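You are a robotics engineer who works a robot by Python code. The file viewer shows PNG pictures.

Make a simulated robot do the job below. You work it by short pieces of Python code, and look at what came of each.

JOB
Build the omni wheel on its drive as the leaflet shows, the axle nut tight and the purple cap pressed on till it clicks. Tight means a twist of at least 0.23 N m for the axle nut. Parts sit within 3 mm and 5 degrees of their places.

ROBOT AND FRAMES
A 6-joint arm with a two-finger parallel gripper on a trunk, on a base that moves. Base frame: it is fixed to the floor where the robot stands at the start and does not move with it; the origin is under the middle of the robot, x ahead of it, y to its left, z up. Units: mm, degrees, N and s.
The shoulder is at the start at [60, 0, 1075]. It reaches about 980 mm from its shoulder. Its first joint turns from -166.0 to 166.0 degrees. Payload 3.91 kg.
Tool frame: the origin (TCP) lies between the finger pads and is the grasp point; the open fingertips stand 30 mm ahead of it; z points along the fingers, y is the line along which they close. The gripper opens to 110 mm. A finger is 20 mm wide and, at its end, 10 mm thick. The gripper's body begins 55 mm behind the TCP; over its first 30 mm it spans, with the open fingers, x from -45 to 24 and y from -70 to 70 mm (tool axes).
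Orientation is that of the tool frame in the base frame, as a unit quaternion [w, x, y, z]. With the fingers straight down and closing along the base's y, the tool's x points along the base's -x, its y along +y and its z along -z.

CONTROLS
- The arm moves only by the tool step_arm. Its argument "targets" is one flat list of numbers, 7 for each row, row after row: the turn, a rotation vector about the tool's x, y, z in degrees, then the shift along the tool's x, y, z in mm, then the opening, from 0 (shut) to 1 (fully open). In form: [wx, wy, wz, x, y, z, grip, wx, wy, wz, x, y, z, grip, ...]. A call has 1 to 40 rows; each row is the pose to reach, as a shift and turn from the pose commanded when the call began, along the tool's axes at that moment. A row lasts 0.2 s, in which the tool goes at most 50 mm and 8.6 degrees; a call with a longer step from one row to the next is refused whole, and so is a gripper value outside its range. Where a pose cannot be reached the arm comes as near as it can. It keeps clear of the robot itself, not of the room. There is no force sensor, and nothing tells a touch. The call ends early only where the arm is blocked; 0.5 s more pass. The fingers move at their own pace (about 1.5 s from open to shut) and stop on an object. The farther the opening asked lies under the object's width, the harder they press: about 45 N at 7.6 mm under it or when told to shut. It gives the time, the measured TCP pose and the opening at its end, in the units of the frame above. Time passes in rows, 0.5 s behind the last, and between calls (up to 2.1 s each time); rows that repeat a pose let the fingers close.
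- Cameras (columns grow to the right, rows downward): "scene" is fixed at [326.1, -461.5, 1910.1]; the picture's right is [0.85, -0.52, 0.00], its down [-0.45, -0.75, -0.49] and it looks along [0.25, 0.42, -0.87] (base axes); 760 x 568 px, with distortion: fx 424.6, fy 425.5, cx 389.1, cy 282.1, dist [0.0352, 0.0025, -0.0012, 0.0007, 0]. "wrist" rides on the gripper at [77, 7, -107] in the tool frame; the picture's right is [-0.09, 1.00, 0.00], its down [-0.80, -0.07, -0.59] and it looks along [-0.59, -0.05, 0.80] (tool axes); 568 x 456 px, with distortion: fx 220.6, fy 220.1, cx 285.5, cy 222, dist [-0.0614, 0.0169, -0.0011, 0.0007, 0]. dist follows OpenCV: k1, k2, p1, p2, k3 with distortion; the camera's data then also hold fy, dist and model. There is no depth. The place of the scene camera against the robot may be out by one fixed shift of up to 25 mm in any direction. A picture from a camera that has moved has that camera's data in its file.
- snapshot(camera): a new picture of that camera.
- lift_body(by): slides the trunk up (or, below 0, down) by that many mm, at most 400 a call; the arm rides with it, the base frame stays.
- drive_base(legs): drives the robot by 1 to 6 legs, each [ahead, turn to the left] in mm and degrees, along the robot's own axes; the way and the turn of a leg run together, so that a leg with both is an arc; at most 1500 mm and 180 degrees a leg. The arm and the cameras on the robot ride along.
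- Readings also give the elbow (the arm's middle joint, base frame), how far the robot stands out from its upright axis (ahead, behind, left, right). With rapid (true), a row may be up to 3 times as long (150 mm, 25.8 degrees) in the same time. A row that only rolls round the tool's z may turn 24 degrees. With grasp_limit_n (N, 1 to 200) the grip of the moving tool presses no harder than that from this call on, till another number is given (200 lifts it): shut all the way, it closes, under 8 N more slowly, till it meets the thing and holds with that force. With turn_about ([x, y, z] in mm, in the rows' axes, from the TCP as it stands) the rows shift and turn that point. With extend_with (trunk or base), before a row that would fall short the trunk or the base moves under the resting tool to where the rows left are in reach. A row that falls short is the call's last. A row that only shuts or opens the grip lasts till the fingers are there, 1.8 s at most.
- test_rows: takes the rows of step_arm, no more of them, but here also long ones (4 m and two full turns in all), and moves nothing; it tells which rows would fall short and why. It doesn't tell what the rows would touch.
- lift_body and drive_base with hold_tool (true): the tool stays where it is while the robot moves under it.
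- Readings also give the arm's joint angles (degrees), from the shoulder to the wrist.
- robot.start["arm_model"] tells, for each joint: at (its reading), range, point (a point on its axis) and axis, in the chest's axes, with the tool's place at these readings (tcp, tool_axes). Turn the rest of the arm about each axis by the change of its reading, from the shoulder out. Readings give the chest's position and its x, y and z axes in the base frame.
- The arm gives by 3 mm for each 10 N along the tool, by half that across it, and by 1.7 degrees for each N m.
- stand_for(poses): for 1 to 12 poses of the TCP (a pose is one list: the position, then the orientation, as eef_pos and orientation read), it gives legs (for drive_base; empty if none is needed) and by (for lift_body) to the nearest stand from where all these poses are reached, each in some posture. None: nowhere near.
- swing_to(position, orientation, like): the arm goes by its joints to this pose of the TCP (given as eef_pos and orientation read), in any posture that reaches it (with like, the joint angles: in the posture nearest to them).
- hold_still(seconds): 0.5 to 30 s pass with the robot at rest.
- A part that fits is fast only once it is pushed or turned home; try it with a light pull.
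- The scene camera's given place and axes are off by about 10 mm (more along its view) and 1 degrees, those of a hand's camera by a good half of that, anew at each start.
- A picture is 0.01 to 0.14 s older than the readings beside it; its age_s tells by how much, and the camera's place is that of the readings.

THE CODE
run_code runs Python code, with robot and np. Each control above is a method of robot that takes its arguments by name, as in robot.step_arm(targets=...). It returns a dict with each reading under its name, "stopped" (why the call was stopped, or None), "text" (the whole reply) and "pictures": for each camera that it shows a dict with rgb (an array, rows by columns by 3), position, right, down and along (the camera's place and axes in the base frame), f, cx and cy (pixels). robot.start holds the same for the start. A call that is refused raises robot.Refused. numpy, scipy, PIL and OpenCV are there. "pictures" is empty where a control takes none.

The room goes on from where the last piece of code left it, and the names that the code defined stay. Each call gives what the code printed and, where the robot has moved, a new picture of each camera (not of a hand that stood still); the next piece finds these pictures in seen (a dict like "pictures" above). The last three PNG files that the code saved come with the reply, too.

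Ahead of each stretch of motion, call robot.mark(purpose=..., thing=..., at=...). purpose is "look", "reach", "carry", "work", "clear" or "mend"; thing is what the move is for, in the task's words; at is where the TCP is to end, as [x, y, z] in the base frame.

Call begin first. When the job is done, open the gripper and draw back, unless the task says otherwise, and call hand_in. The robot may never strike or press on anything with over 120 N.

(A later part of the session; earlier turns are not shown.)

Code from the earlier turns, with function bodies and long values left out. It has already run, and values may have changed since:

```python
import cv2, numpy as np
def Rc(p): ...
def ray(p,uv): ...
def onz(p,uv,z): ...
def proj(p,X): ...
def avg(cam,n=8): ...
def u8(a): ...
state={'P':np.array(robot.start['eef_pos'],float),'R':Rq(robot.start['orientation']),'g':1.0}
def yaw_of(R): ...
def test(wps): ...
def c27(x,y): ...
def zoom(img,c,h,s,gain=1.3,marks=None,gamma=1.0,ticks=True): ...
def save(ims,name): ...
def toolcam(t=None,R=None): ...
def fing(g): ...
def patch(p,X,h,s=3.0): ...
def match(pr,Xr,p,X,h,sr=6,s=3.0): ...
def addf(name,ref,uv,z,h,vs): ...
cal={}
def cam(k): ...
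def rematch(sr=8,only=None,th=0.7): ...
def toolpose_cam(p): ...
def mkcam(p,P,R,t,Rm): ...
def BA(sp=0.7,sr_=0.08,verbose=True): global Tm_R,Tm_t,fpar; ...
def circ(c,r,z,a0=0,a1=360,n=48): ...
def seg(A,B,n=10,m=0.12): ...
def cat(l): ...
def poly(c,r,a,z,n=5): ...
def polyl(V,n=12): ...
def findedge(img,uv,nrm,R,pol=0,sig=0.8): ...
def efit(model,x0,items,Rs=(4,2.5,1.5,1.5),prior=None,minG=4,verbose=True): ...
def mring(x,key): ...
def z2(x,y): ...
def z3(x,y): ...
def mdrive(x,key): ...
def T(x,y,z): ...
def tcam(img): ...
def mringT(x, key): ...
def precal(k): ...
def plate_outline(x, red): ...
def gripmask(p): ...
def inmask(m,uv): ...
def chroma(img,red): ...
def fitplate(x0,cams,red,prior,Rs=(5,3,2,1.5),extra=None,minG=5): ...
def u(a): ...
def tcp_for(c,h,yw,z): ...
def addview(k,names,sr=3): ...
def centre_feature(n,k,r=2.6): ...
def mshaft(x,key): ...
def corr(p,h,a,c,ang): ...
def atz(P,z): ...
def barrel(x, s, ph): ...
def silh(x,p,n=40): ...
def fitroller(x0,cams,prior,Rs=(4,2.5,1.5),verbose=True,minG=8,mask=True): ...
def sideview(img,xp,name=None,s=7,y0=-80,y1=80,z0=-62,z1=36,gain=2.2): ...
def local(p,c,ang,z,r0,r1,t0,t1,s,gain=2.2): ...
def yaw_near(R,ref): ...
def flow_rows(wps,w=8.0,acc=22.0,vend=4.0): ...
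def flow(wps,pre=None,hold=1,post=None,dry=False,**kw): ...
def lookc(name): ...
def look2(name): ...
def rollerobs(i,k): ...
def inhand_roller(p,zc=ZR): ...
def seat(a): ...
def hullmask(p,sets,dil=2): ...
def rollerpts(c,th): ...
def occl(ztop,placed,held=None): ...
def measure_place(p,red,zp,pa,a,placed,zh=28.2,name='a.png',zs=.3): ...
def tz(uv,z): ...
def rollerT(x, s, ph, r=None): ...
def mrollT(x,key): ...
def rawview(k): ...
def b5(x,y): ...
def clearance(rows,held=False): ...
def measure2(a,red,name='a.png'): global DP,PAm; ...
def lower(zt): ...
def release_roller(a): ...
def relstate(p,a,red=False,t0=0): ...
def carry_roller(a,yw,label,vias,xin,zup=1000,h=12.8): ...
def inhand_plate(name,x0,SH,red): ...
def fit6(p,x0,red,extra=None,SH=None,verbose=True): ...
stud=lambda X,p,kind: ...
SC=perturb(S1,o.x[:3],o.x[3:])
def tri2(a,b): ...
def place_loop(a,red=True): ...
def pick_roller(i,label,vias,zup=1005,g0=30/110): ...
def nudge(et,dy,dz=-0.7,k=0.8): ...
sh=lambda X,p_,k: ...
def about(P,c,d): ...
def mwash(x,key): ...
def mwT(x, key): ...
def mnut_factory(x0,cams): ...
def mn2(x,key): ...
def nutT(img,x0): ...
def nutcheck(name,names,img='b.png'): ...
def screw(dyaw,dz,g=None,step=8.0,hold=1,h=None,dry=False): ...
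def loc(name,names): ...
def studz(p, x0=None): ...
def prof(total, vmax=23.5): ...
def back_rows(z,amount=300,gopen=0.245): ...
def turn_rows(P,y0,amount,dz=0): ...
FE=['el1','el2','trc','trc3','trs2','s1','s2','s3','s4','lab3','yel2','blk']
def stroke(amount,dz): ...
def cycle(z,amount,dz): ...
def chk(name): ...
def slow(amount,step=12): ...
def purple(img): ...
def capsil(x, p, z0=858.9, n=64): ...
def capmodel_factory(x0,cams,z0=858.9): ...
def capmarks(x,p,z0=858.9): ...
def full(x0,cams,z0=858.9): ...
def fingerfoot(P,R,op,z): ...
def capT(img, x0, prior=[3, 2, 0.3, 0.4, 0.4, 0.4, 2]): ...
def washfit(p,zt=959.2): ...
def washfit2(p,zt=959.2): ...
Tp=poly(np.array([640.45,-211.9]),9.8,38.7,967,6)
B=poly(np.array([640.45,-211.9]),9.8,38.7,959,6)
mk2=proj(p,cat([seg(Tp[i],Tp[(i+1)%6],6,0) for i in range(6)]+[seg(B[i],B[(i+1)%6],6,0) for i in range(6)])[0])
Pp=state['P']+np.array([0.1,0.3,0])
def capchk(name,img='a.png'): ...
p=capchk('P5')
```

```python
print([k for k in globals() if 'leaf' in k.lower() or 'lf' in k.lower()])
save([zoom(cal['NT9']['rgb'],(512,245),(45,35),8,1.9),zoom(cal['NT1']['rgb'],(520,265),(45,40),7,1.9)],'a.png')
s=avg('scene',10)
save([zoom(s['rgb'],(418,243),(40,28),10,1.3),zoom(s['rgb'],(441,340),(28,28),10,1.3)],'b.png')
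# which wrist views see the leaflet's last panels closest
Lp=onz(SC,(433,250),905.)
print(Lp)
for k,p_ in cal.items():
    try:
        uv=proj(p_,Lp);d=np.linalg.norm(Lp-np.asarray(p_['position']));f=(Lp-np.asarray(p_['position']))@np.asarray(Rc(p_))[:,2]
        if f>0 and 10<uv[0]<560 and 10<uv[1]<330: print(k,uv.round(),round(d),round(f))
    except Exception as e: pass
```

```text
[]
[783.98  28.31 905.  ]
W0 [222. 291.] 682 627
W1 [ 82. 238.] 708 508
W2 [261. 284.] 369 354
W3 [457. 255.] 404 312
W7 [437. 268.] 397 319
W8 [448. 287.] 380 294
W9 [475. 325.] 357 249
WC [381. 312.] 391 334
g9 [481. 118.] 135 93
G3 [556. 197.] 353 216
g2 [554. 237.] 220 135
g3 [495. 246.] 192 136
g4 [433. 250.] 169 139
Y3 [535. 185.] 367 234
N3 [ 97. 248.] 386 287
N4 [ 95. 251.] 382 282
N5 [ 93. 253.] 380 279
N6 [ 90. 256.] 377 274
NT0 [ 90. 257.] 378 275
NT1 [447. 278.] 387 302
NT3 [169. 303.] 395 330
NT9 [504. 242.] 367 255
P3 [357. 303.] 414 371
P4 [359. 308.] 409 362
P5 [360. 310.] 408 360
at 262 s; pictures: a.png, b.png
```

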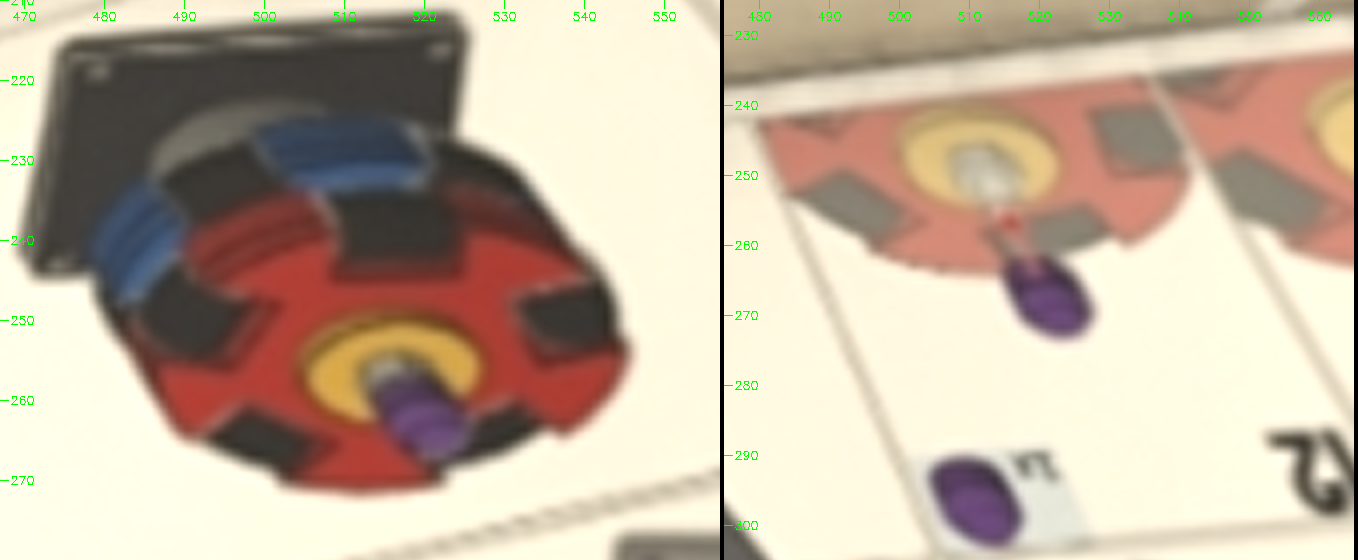

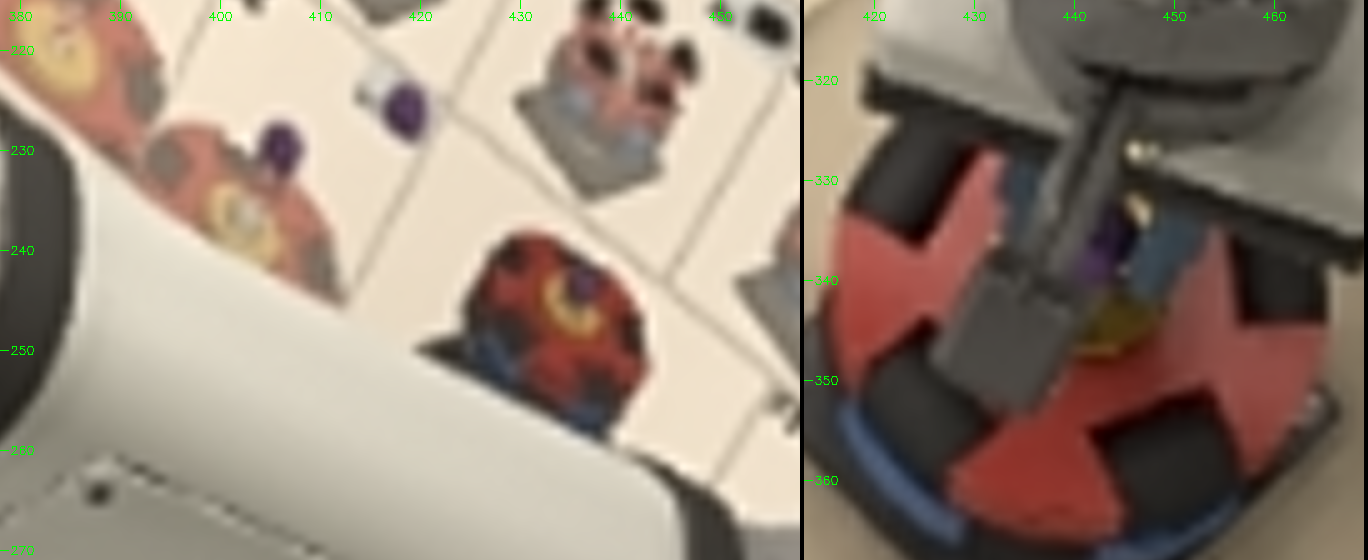

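```python
A=np.array([715,250,859.]);B_=np.array([799,-167,859.]);ex=(B_-A)/np.linalg.norm(B_-A);nb=np.array([-ex[1],ex[0],0]);nb*=np.sign(nb[0])
eu=nb*np.cos(np.radians(65))+np.array([0,0,1.])*np.sin(np.radians(65))
s0=(Lp-A)@ex;t0=(Lp-A)@eu;print(s0,t0)
def rect(p,sc,tcn,h=48,s=6,gain=1.7):
    uu,vv=np.meshgrid(np.arange(int(2*h*s)),np.arange(int(2*h*s)))
    X=A+(sc-h+uu/s)[...,None]*ex+(tcn+h-vv/s)[...,None]*eu
    uv=proj(p,X.reshape(-1,3)).reshape(uu.shape+(2,)).astype(np.float32)
    return u8(cv2.remap(p['rgb'].astype(np.float32),uv[...,0],uv[...,1],cv2.INTER_CUBIC)*gain)
save([rect(cal[k],s0,t0+8,55,4.5) for k in ['g9','g4','g3']],'a.png')
save([u8(cal[k]['rgb']*1.5) for k in ['g9','g4']],'b.png')
```

```text
230.9415312126628 51.76724966992874
at 262 s; pictures: a.png, b.png
```

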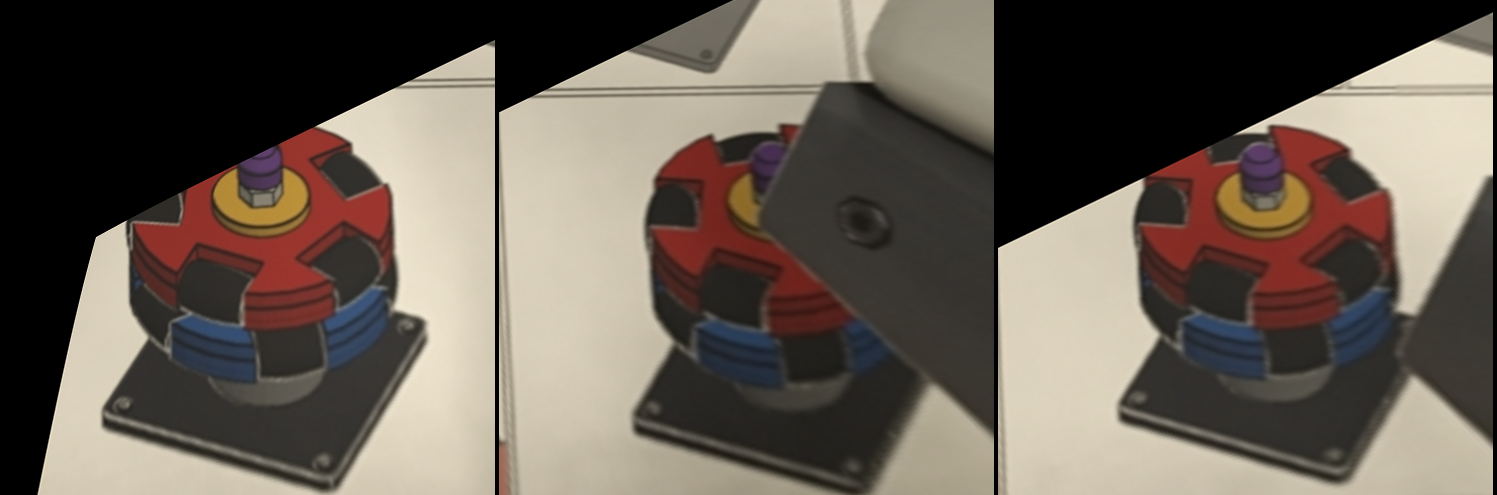

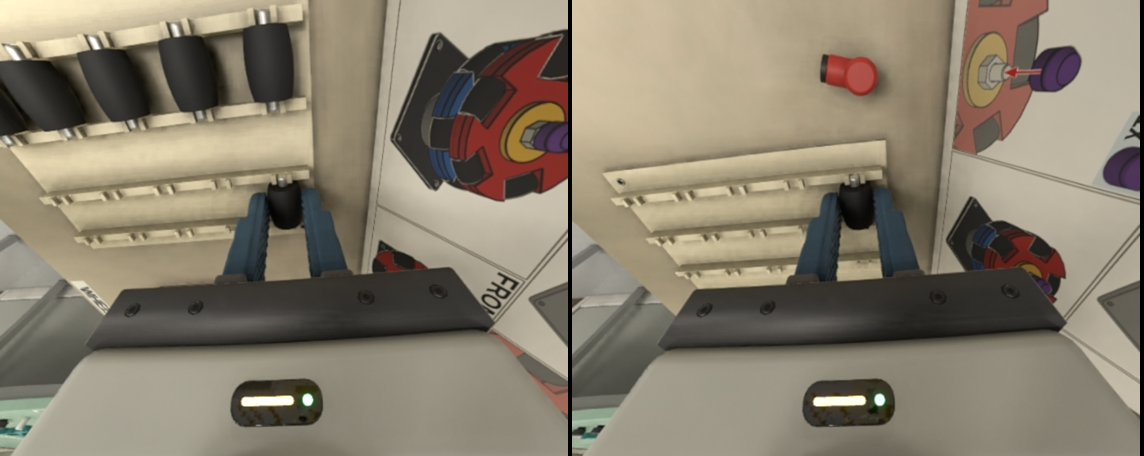

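```python
save([rect(cal['g9'],s0+3,t0+22,14,20,2.0),rect(cal['g3'],s0+3.7,t0+22,14,20,2.0)],'a.png')
save([zoom(cal['g9']['rgb'],(535,135),(34,34),9,2.0),zoom(cal['g4']['rgb'],(455,70),(60,34),6,2.0)],'b.png')
```

```text
at 262 s; pictures: a.png, b.png
```

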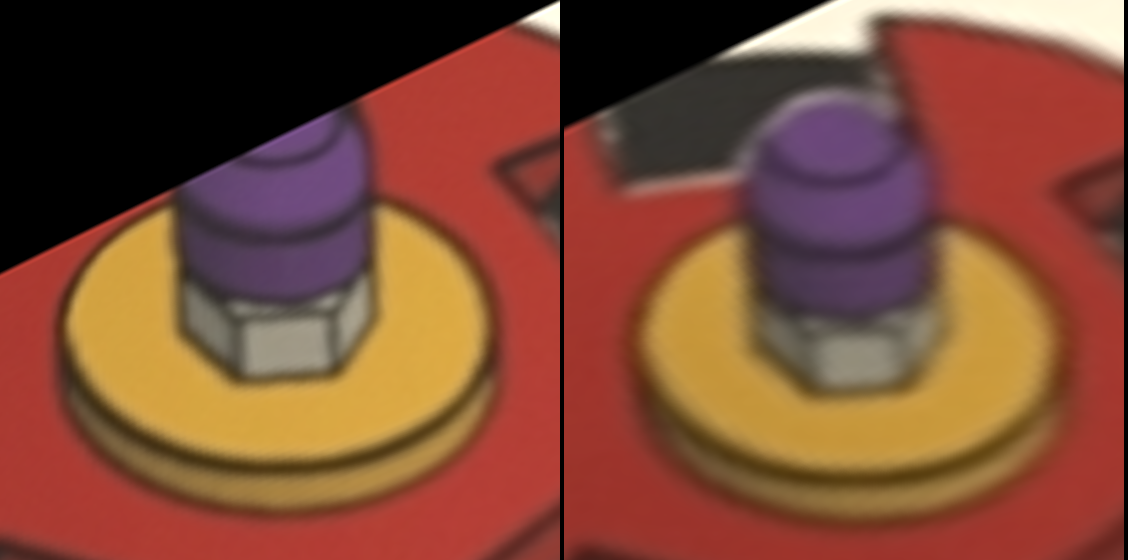

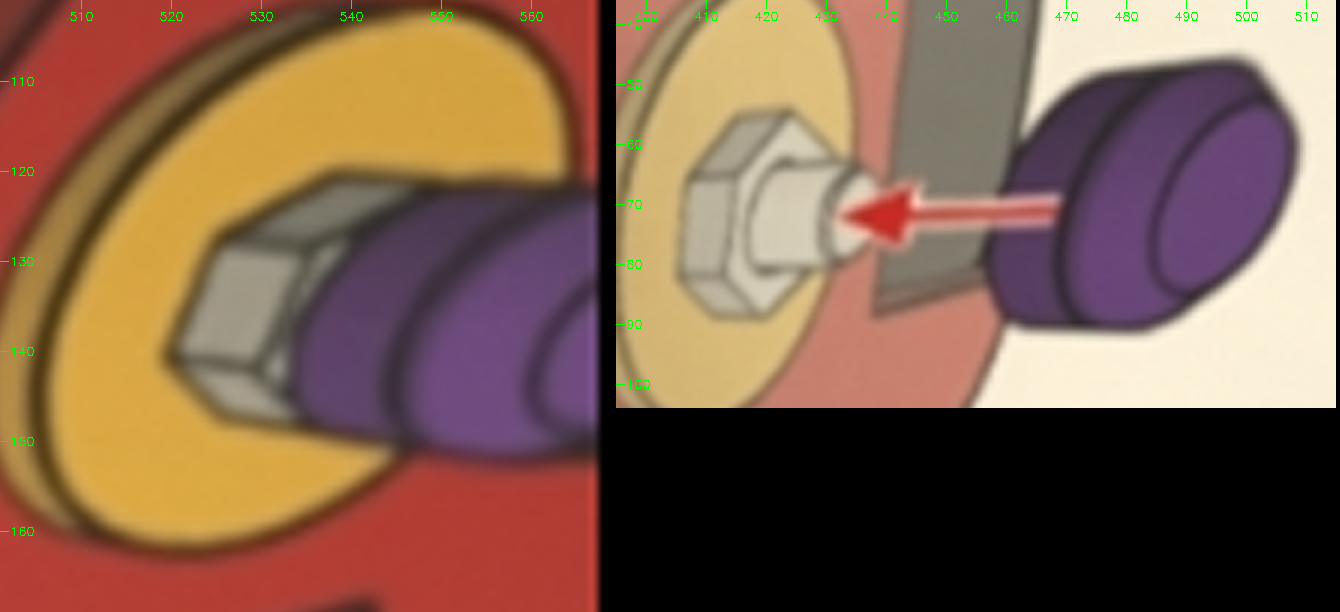

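```python
r=flow([(atz(Pp,991),None,None,2.5,0)],hold=1)
p=capchk('P6')
save([zoom(cal[k]['rgb'],(285,195),(22,28),10,1.9) for k in ['P4','P5','P6']],'b.png')
```

```text
4 rows
cmd [ 639.41 -212.02  991.  ] yaw 38.70 meas-cmd [ 1.19  0.92 14.9 ] rot [-0.17 -0.55 -0.06] open 18.9 j [57.8, 22.9, 0.0, 109.0, 0.0, 47.8, -71.0] stop None
no match s3 P6 0.0
no match s4 P6 0.0
no match el1 P6 0.0
no match trs2 P6 0.0
no match yel2 P6 0.0
no match blk P6 0.62
P6 tool [ 640.25 -212.09 1005.52] yaw 38.53 off [ 0.84 -0.07 14.52] n ['s1', 's2', 'trc', 'el2', 'lab3', 'trc3']
fit [-0.44  0.04  9.58 11.37  6.82 15.53 33.75] n [55] mad [0.12]
cap [ 640.83 -211.99  971.77]
at 263 s; pictures: scene, wrist, a.png, b.png
```

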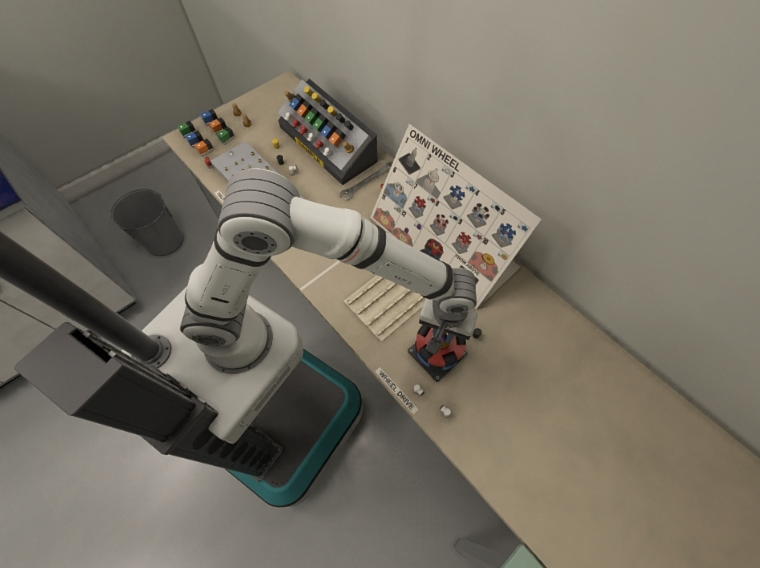

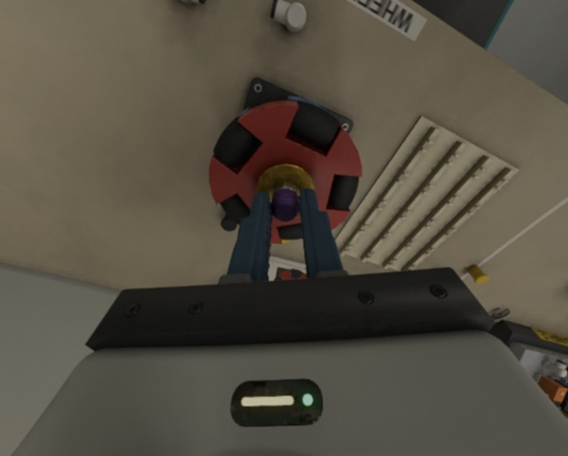

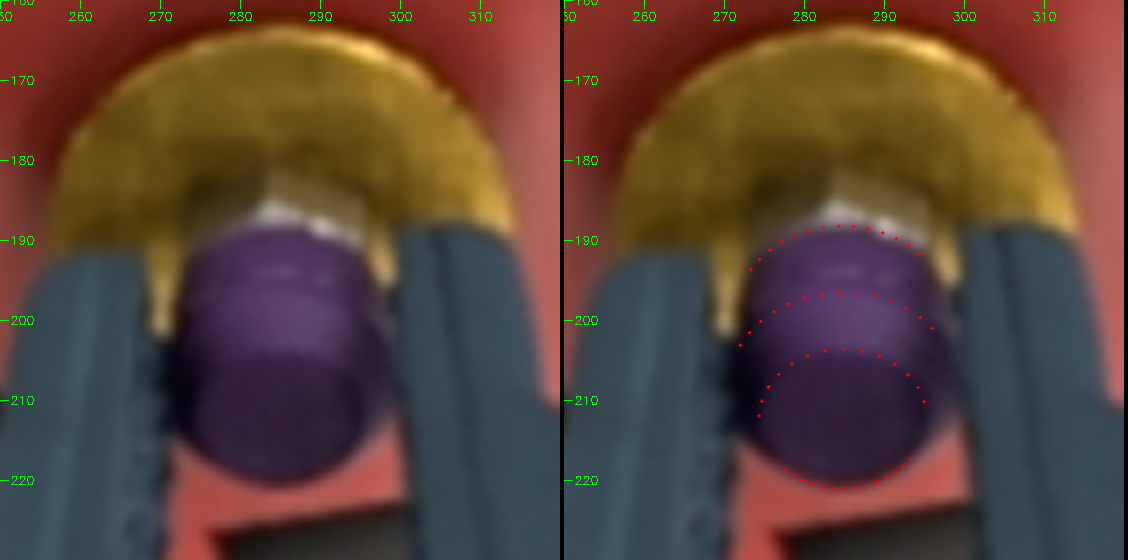

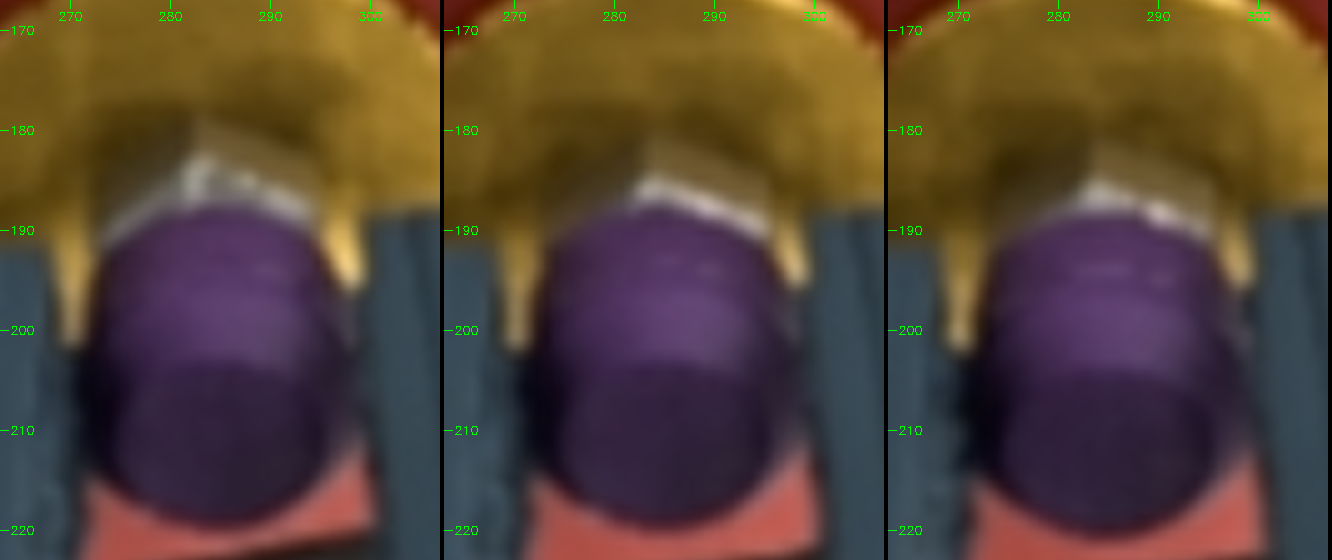

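```python
robot.mark(purpose='work',thing='check the purple cap with a light pull',at=[640.4,-212.1,1007.6])
r=flow([(atz(Pp,1004.5),None,None,5,0),(atz(Pp,1007.7),None,None,1.6,0)],hold=1)
p=capchk('P7')
save([zoom(cal[k]['rgb'],(285,195),(22,28),10,1.9) for k in ['P5','P6','P7']],'b.png')
```

```text
6 rows
cmd [ 639.41 -212.02 1007.7 ] yaw 38.70 meas-cmd [ 1.49  0.82 -1.9 ] rot [ 0.    0.   -0.16] open 18.8 j [57.8, 22.7, 0.0, 109.0, -0.1, 48.2, -70.9] stop None
no match s3 P7 0.0
no match s4 P7 0.0
no match el1 P7 0.0
no match trs2 P7 0.0
no match yel2 P7 0.0
no match blk P7 0.56
P7 tool [ 640.36 -212.3  1005.69] yaw 38.54 off [ 0.95 -0.28 -2.01] n ['s1', 's2', 'trc', 'el2', 'lab3', 'trc3']
fit [-0.46  0.12  9.58 11.14  6.79 15.53 33.62] n [54] mad [0.18]
cap [ 640.71 -211.98  972.07]
at 264 s; pictures: scene, wrist, a.png, b.png
```

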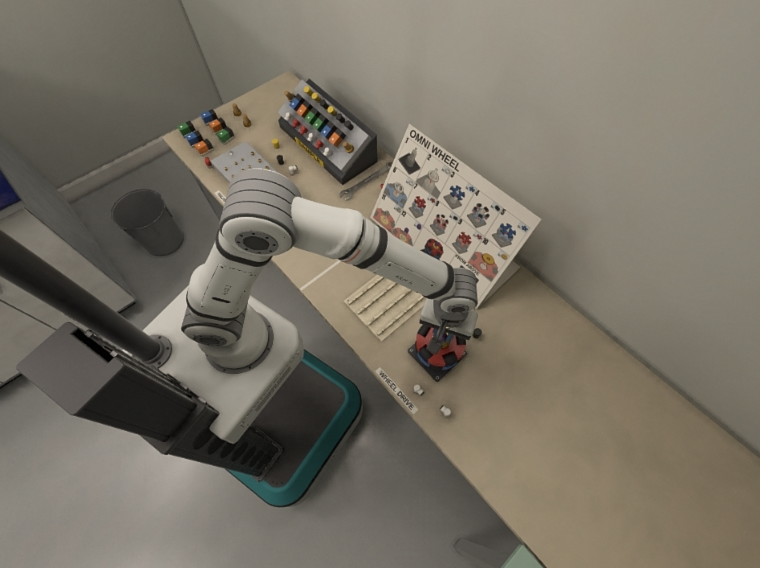

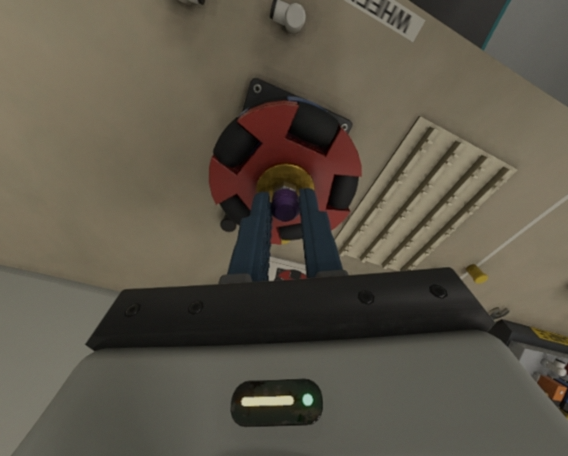

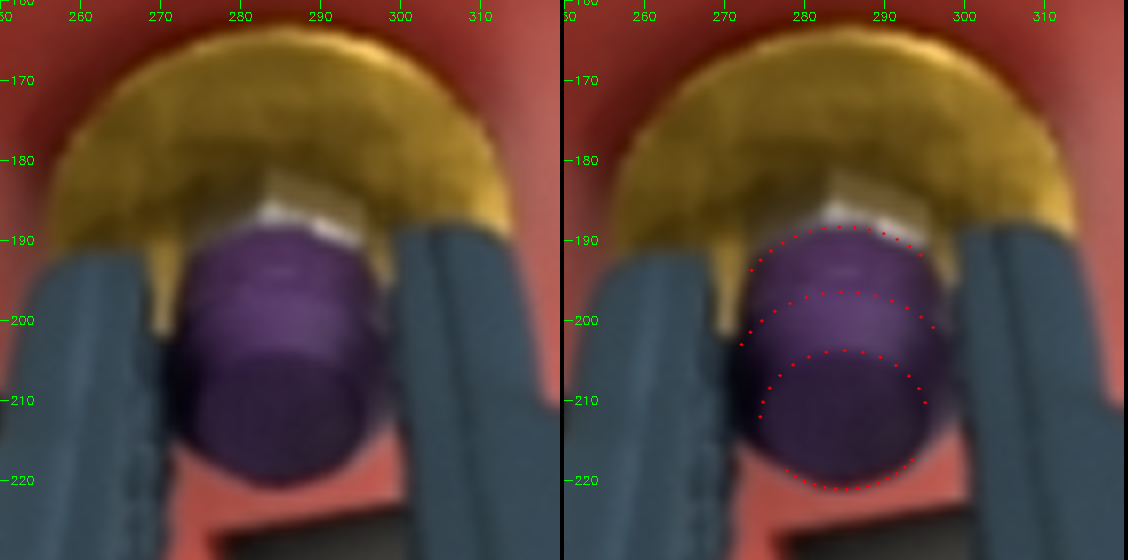

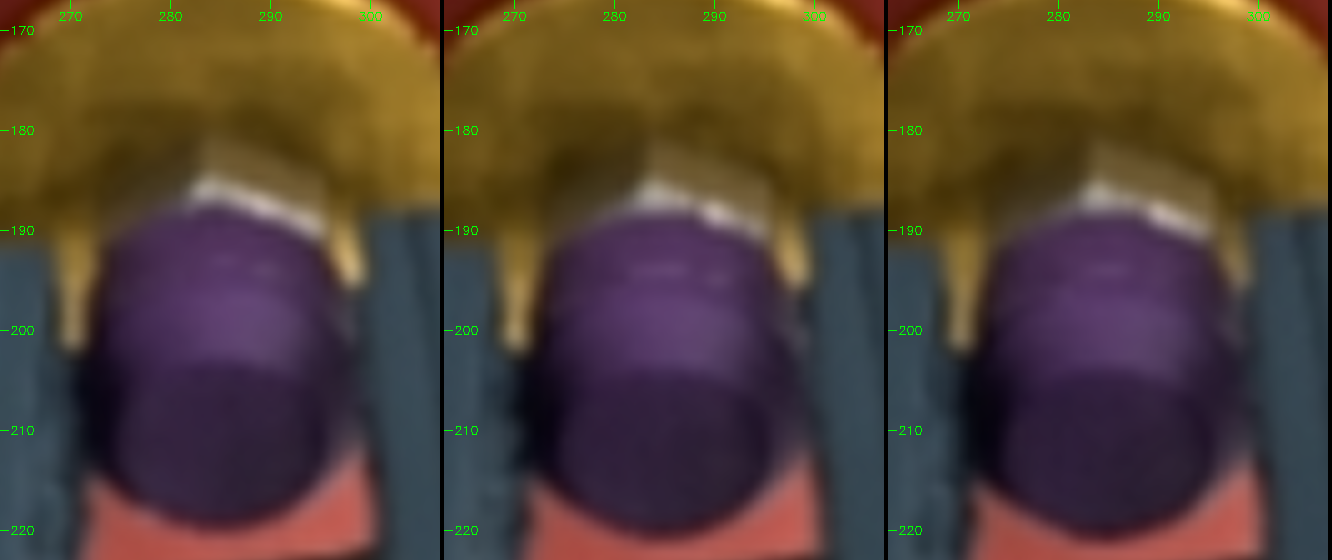

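```python
# real stud protrusion from NTe (same axis for nut, stud and washer)
p=cal['NTe'];P,R=p['tool'];yw=yaw_of(R)
def m(x,key):
    Tp=poly(x,9.8,x[2],x[3],6);B=poly(x,9.8,x[2],x[4],6);a=yw+180
    ang=[np.degrees(np.arctan2(*(((Tp[i]+Tp[(i+1)%6])/2)[:2]-x[:2])[::-1])) for i in range(6)]
    d=[abs((q-a+180)%360-180) for q in ang]
    fr=[i for i in range(6) if d[i]<50];sd=[i for i in range(6) if 70<d[i]<110]
    return cat([seg(Tp[i],Tp[(i+1)%6],6,.2) for i in fr+sd]+[seg(B[i],B[(i+1)%6],6,.2) for i in fr]+[circ(x,x[6],x[5],n=24),circ(x,x[7],x[4],a-60,a+60,16),circ(x,x[7],x[4],a+160,a+200,8)])
x=efit(m,np.array([640.5,-211.7,yw,967,959,980.3,4.1,22.1]),[(0,p,np.sqrt(p['rgb'])*16)],prior=[1,1,5,3,3,3,1,1],Rs=(2,1.5,1.2),minG=2)
im1=zoom(p['rgb'],(285,198),(30,30),9,1.7,[(proj(p,m(x,0)[0]),(255,0,0))])
# leaflet step 12
k='g4';pp=cal[k]
dd=ray(pp,(425,72))[0];o=np.asarray(pp['position']);nn=np.cross(ex,eu);X=o+dd*((A-o)@nn)/(dd@nn)
im2=rect(pp,(X-A)@ex,(X-A)@eu,15,18,1.8)
save([im1,im2],'a.png')
```

```text
fit [ 638.08 -210.16  160.36  962.33  954.34  976.18    4.1    22.9 ] n [84] mad [0.11]
at 264 s; pictures: a.png
```

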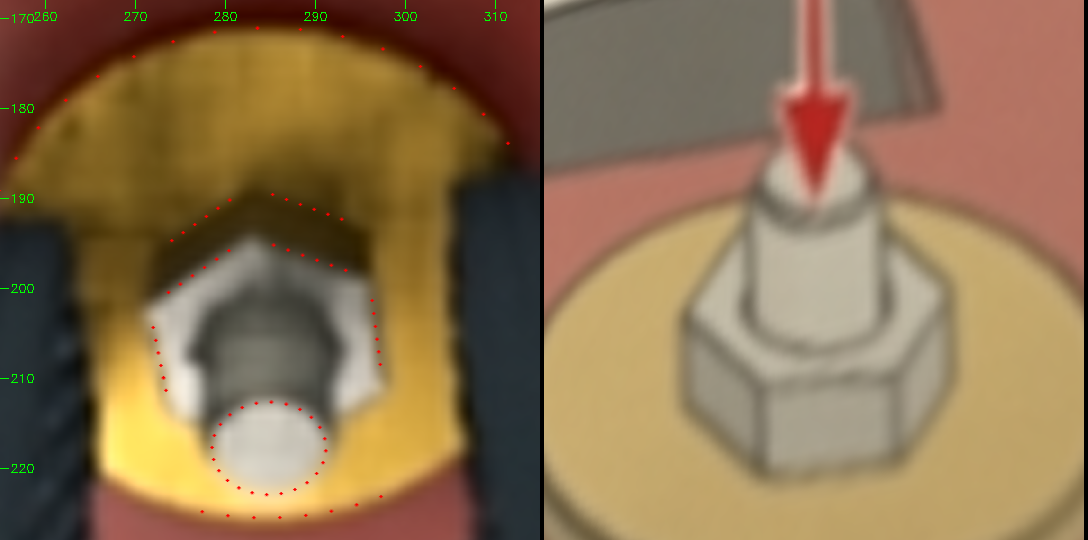

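```python
Pe=T(575,-255,1100)
robot.mark(purpose='clear',thing='purple cap',at=[float(v) for v in Pe])
r=flow([(atz(Pp,1060),None,0.6,25,25),(Pe,None,1.0,35,0)],pre=[0.3],hold=1)
p=look2('F1')
s=avg('scene',10)
uv=proj(p,np.array([640.4,-212.1,950.]))
save([zoom(p['rgb'],uv.round(),(62,62),6,1.7),zoom(s['rgb'],(439,346),(38,38),9.8,1.3)],'a.png')
print(uv)
```

```text
8 rows
cmd [ 575. -255. 1100.] yaw 38.70 meas-cmd [-0.1  1.8 -1. ] rot [ 0.25 -0.03 -0.06] open 109.7 j [66.6, 12.7, 0.0, 107.3, 0.2, 60.1, -79.9] stop None
[283.96 205.35]
at 267 s; pictures: scene, wrist, a.png
```

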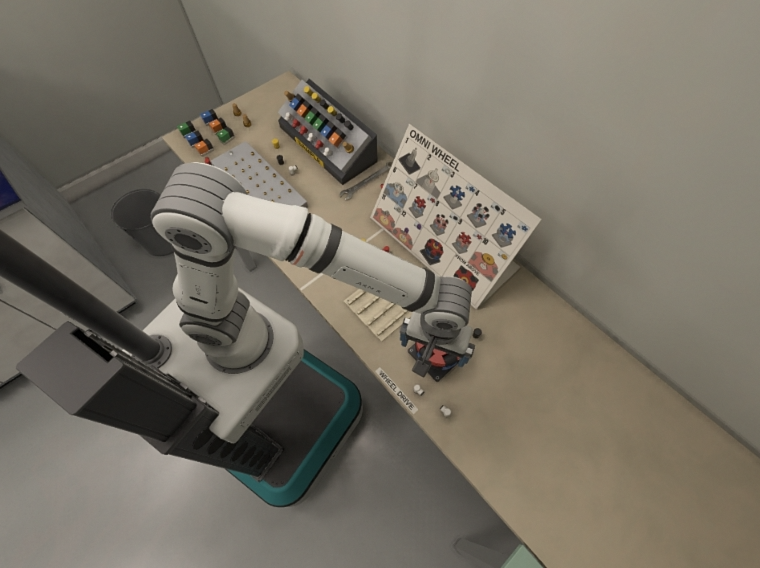

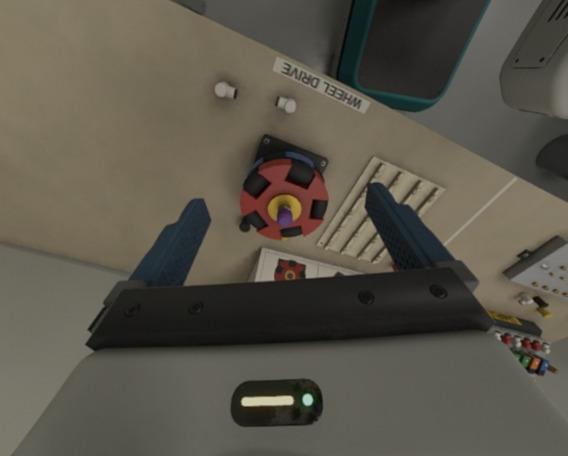

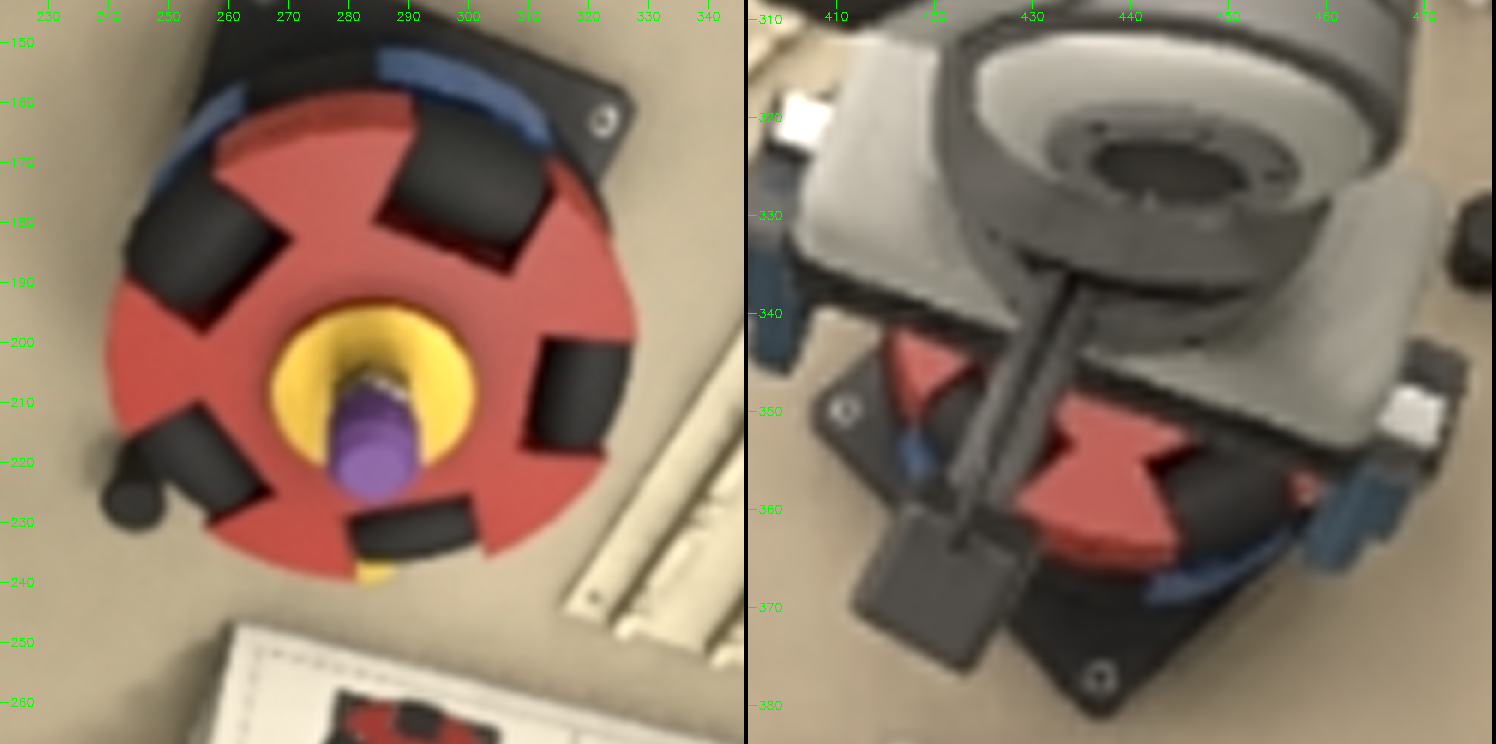

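```python
s0_=robot.start['pictures']['scene']['rgb'].astype(np.float32)
save([zoom(s0_,(350,250),(190,190),2,1.15,ticks=False),zoom(s['rgb'],(350,250),(190,190),2,1.15,ticks=False)],'a.png')
```

```text
at 267 s; pictures: a.png
```

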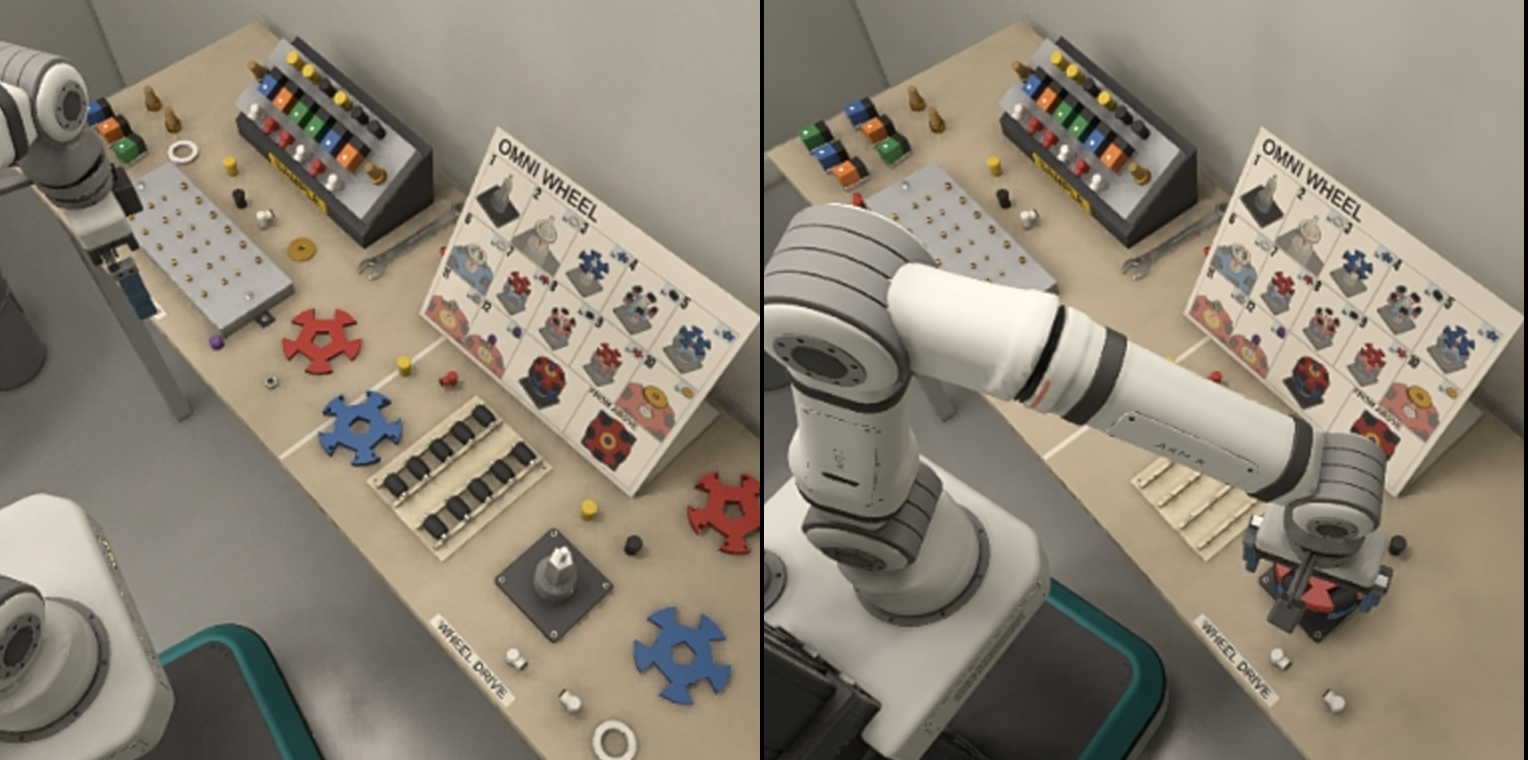

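Request:
hand_in()

```text
Handed in.
```

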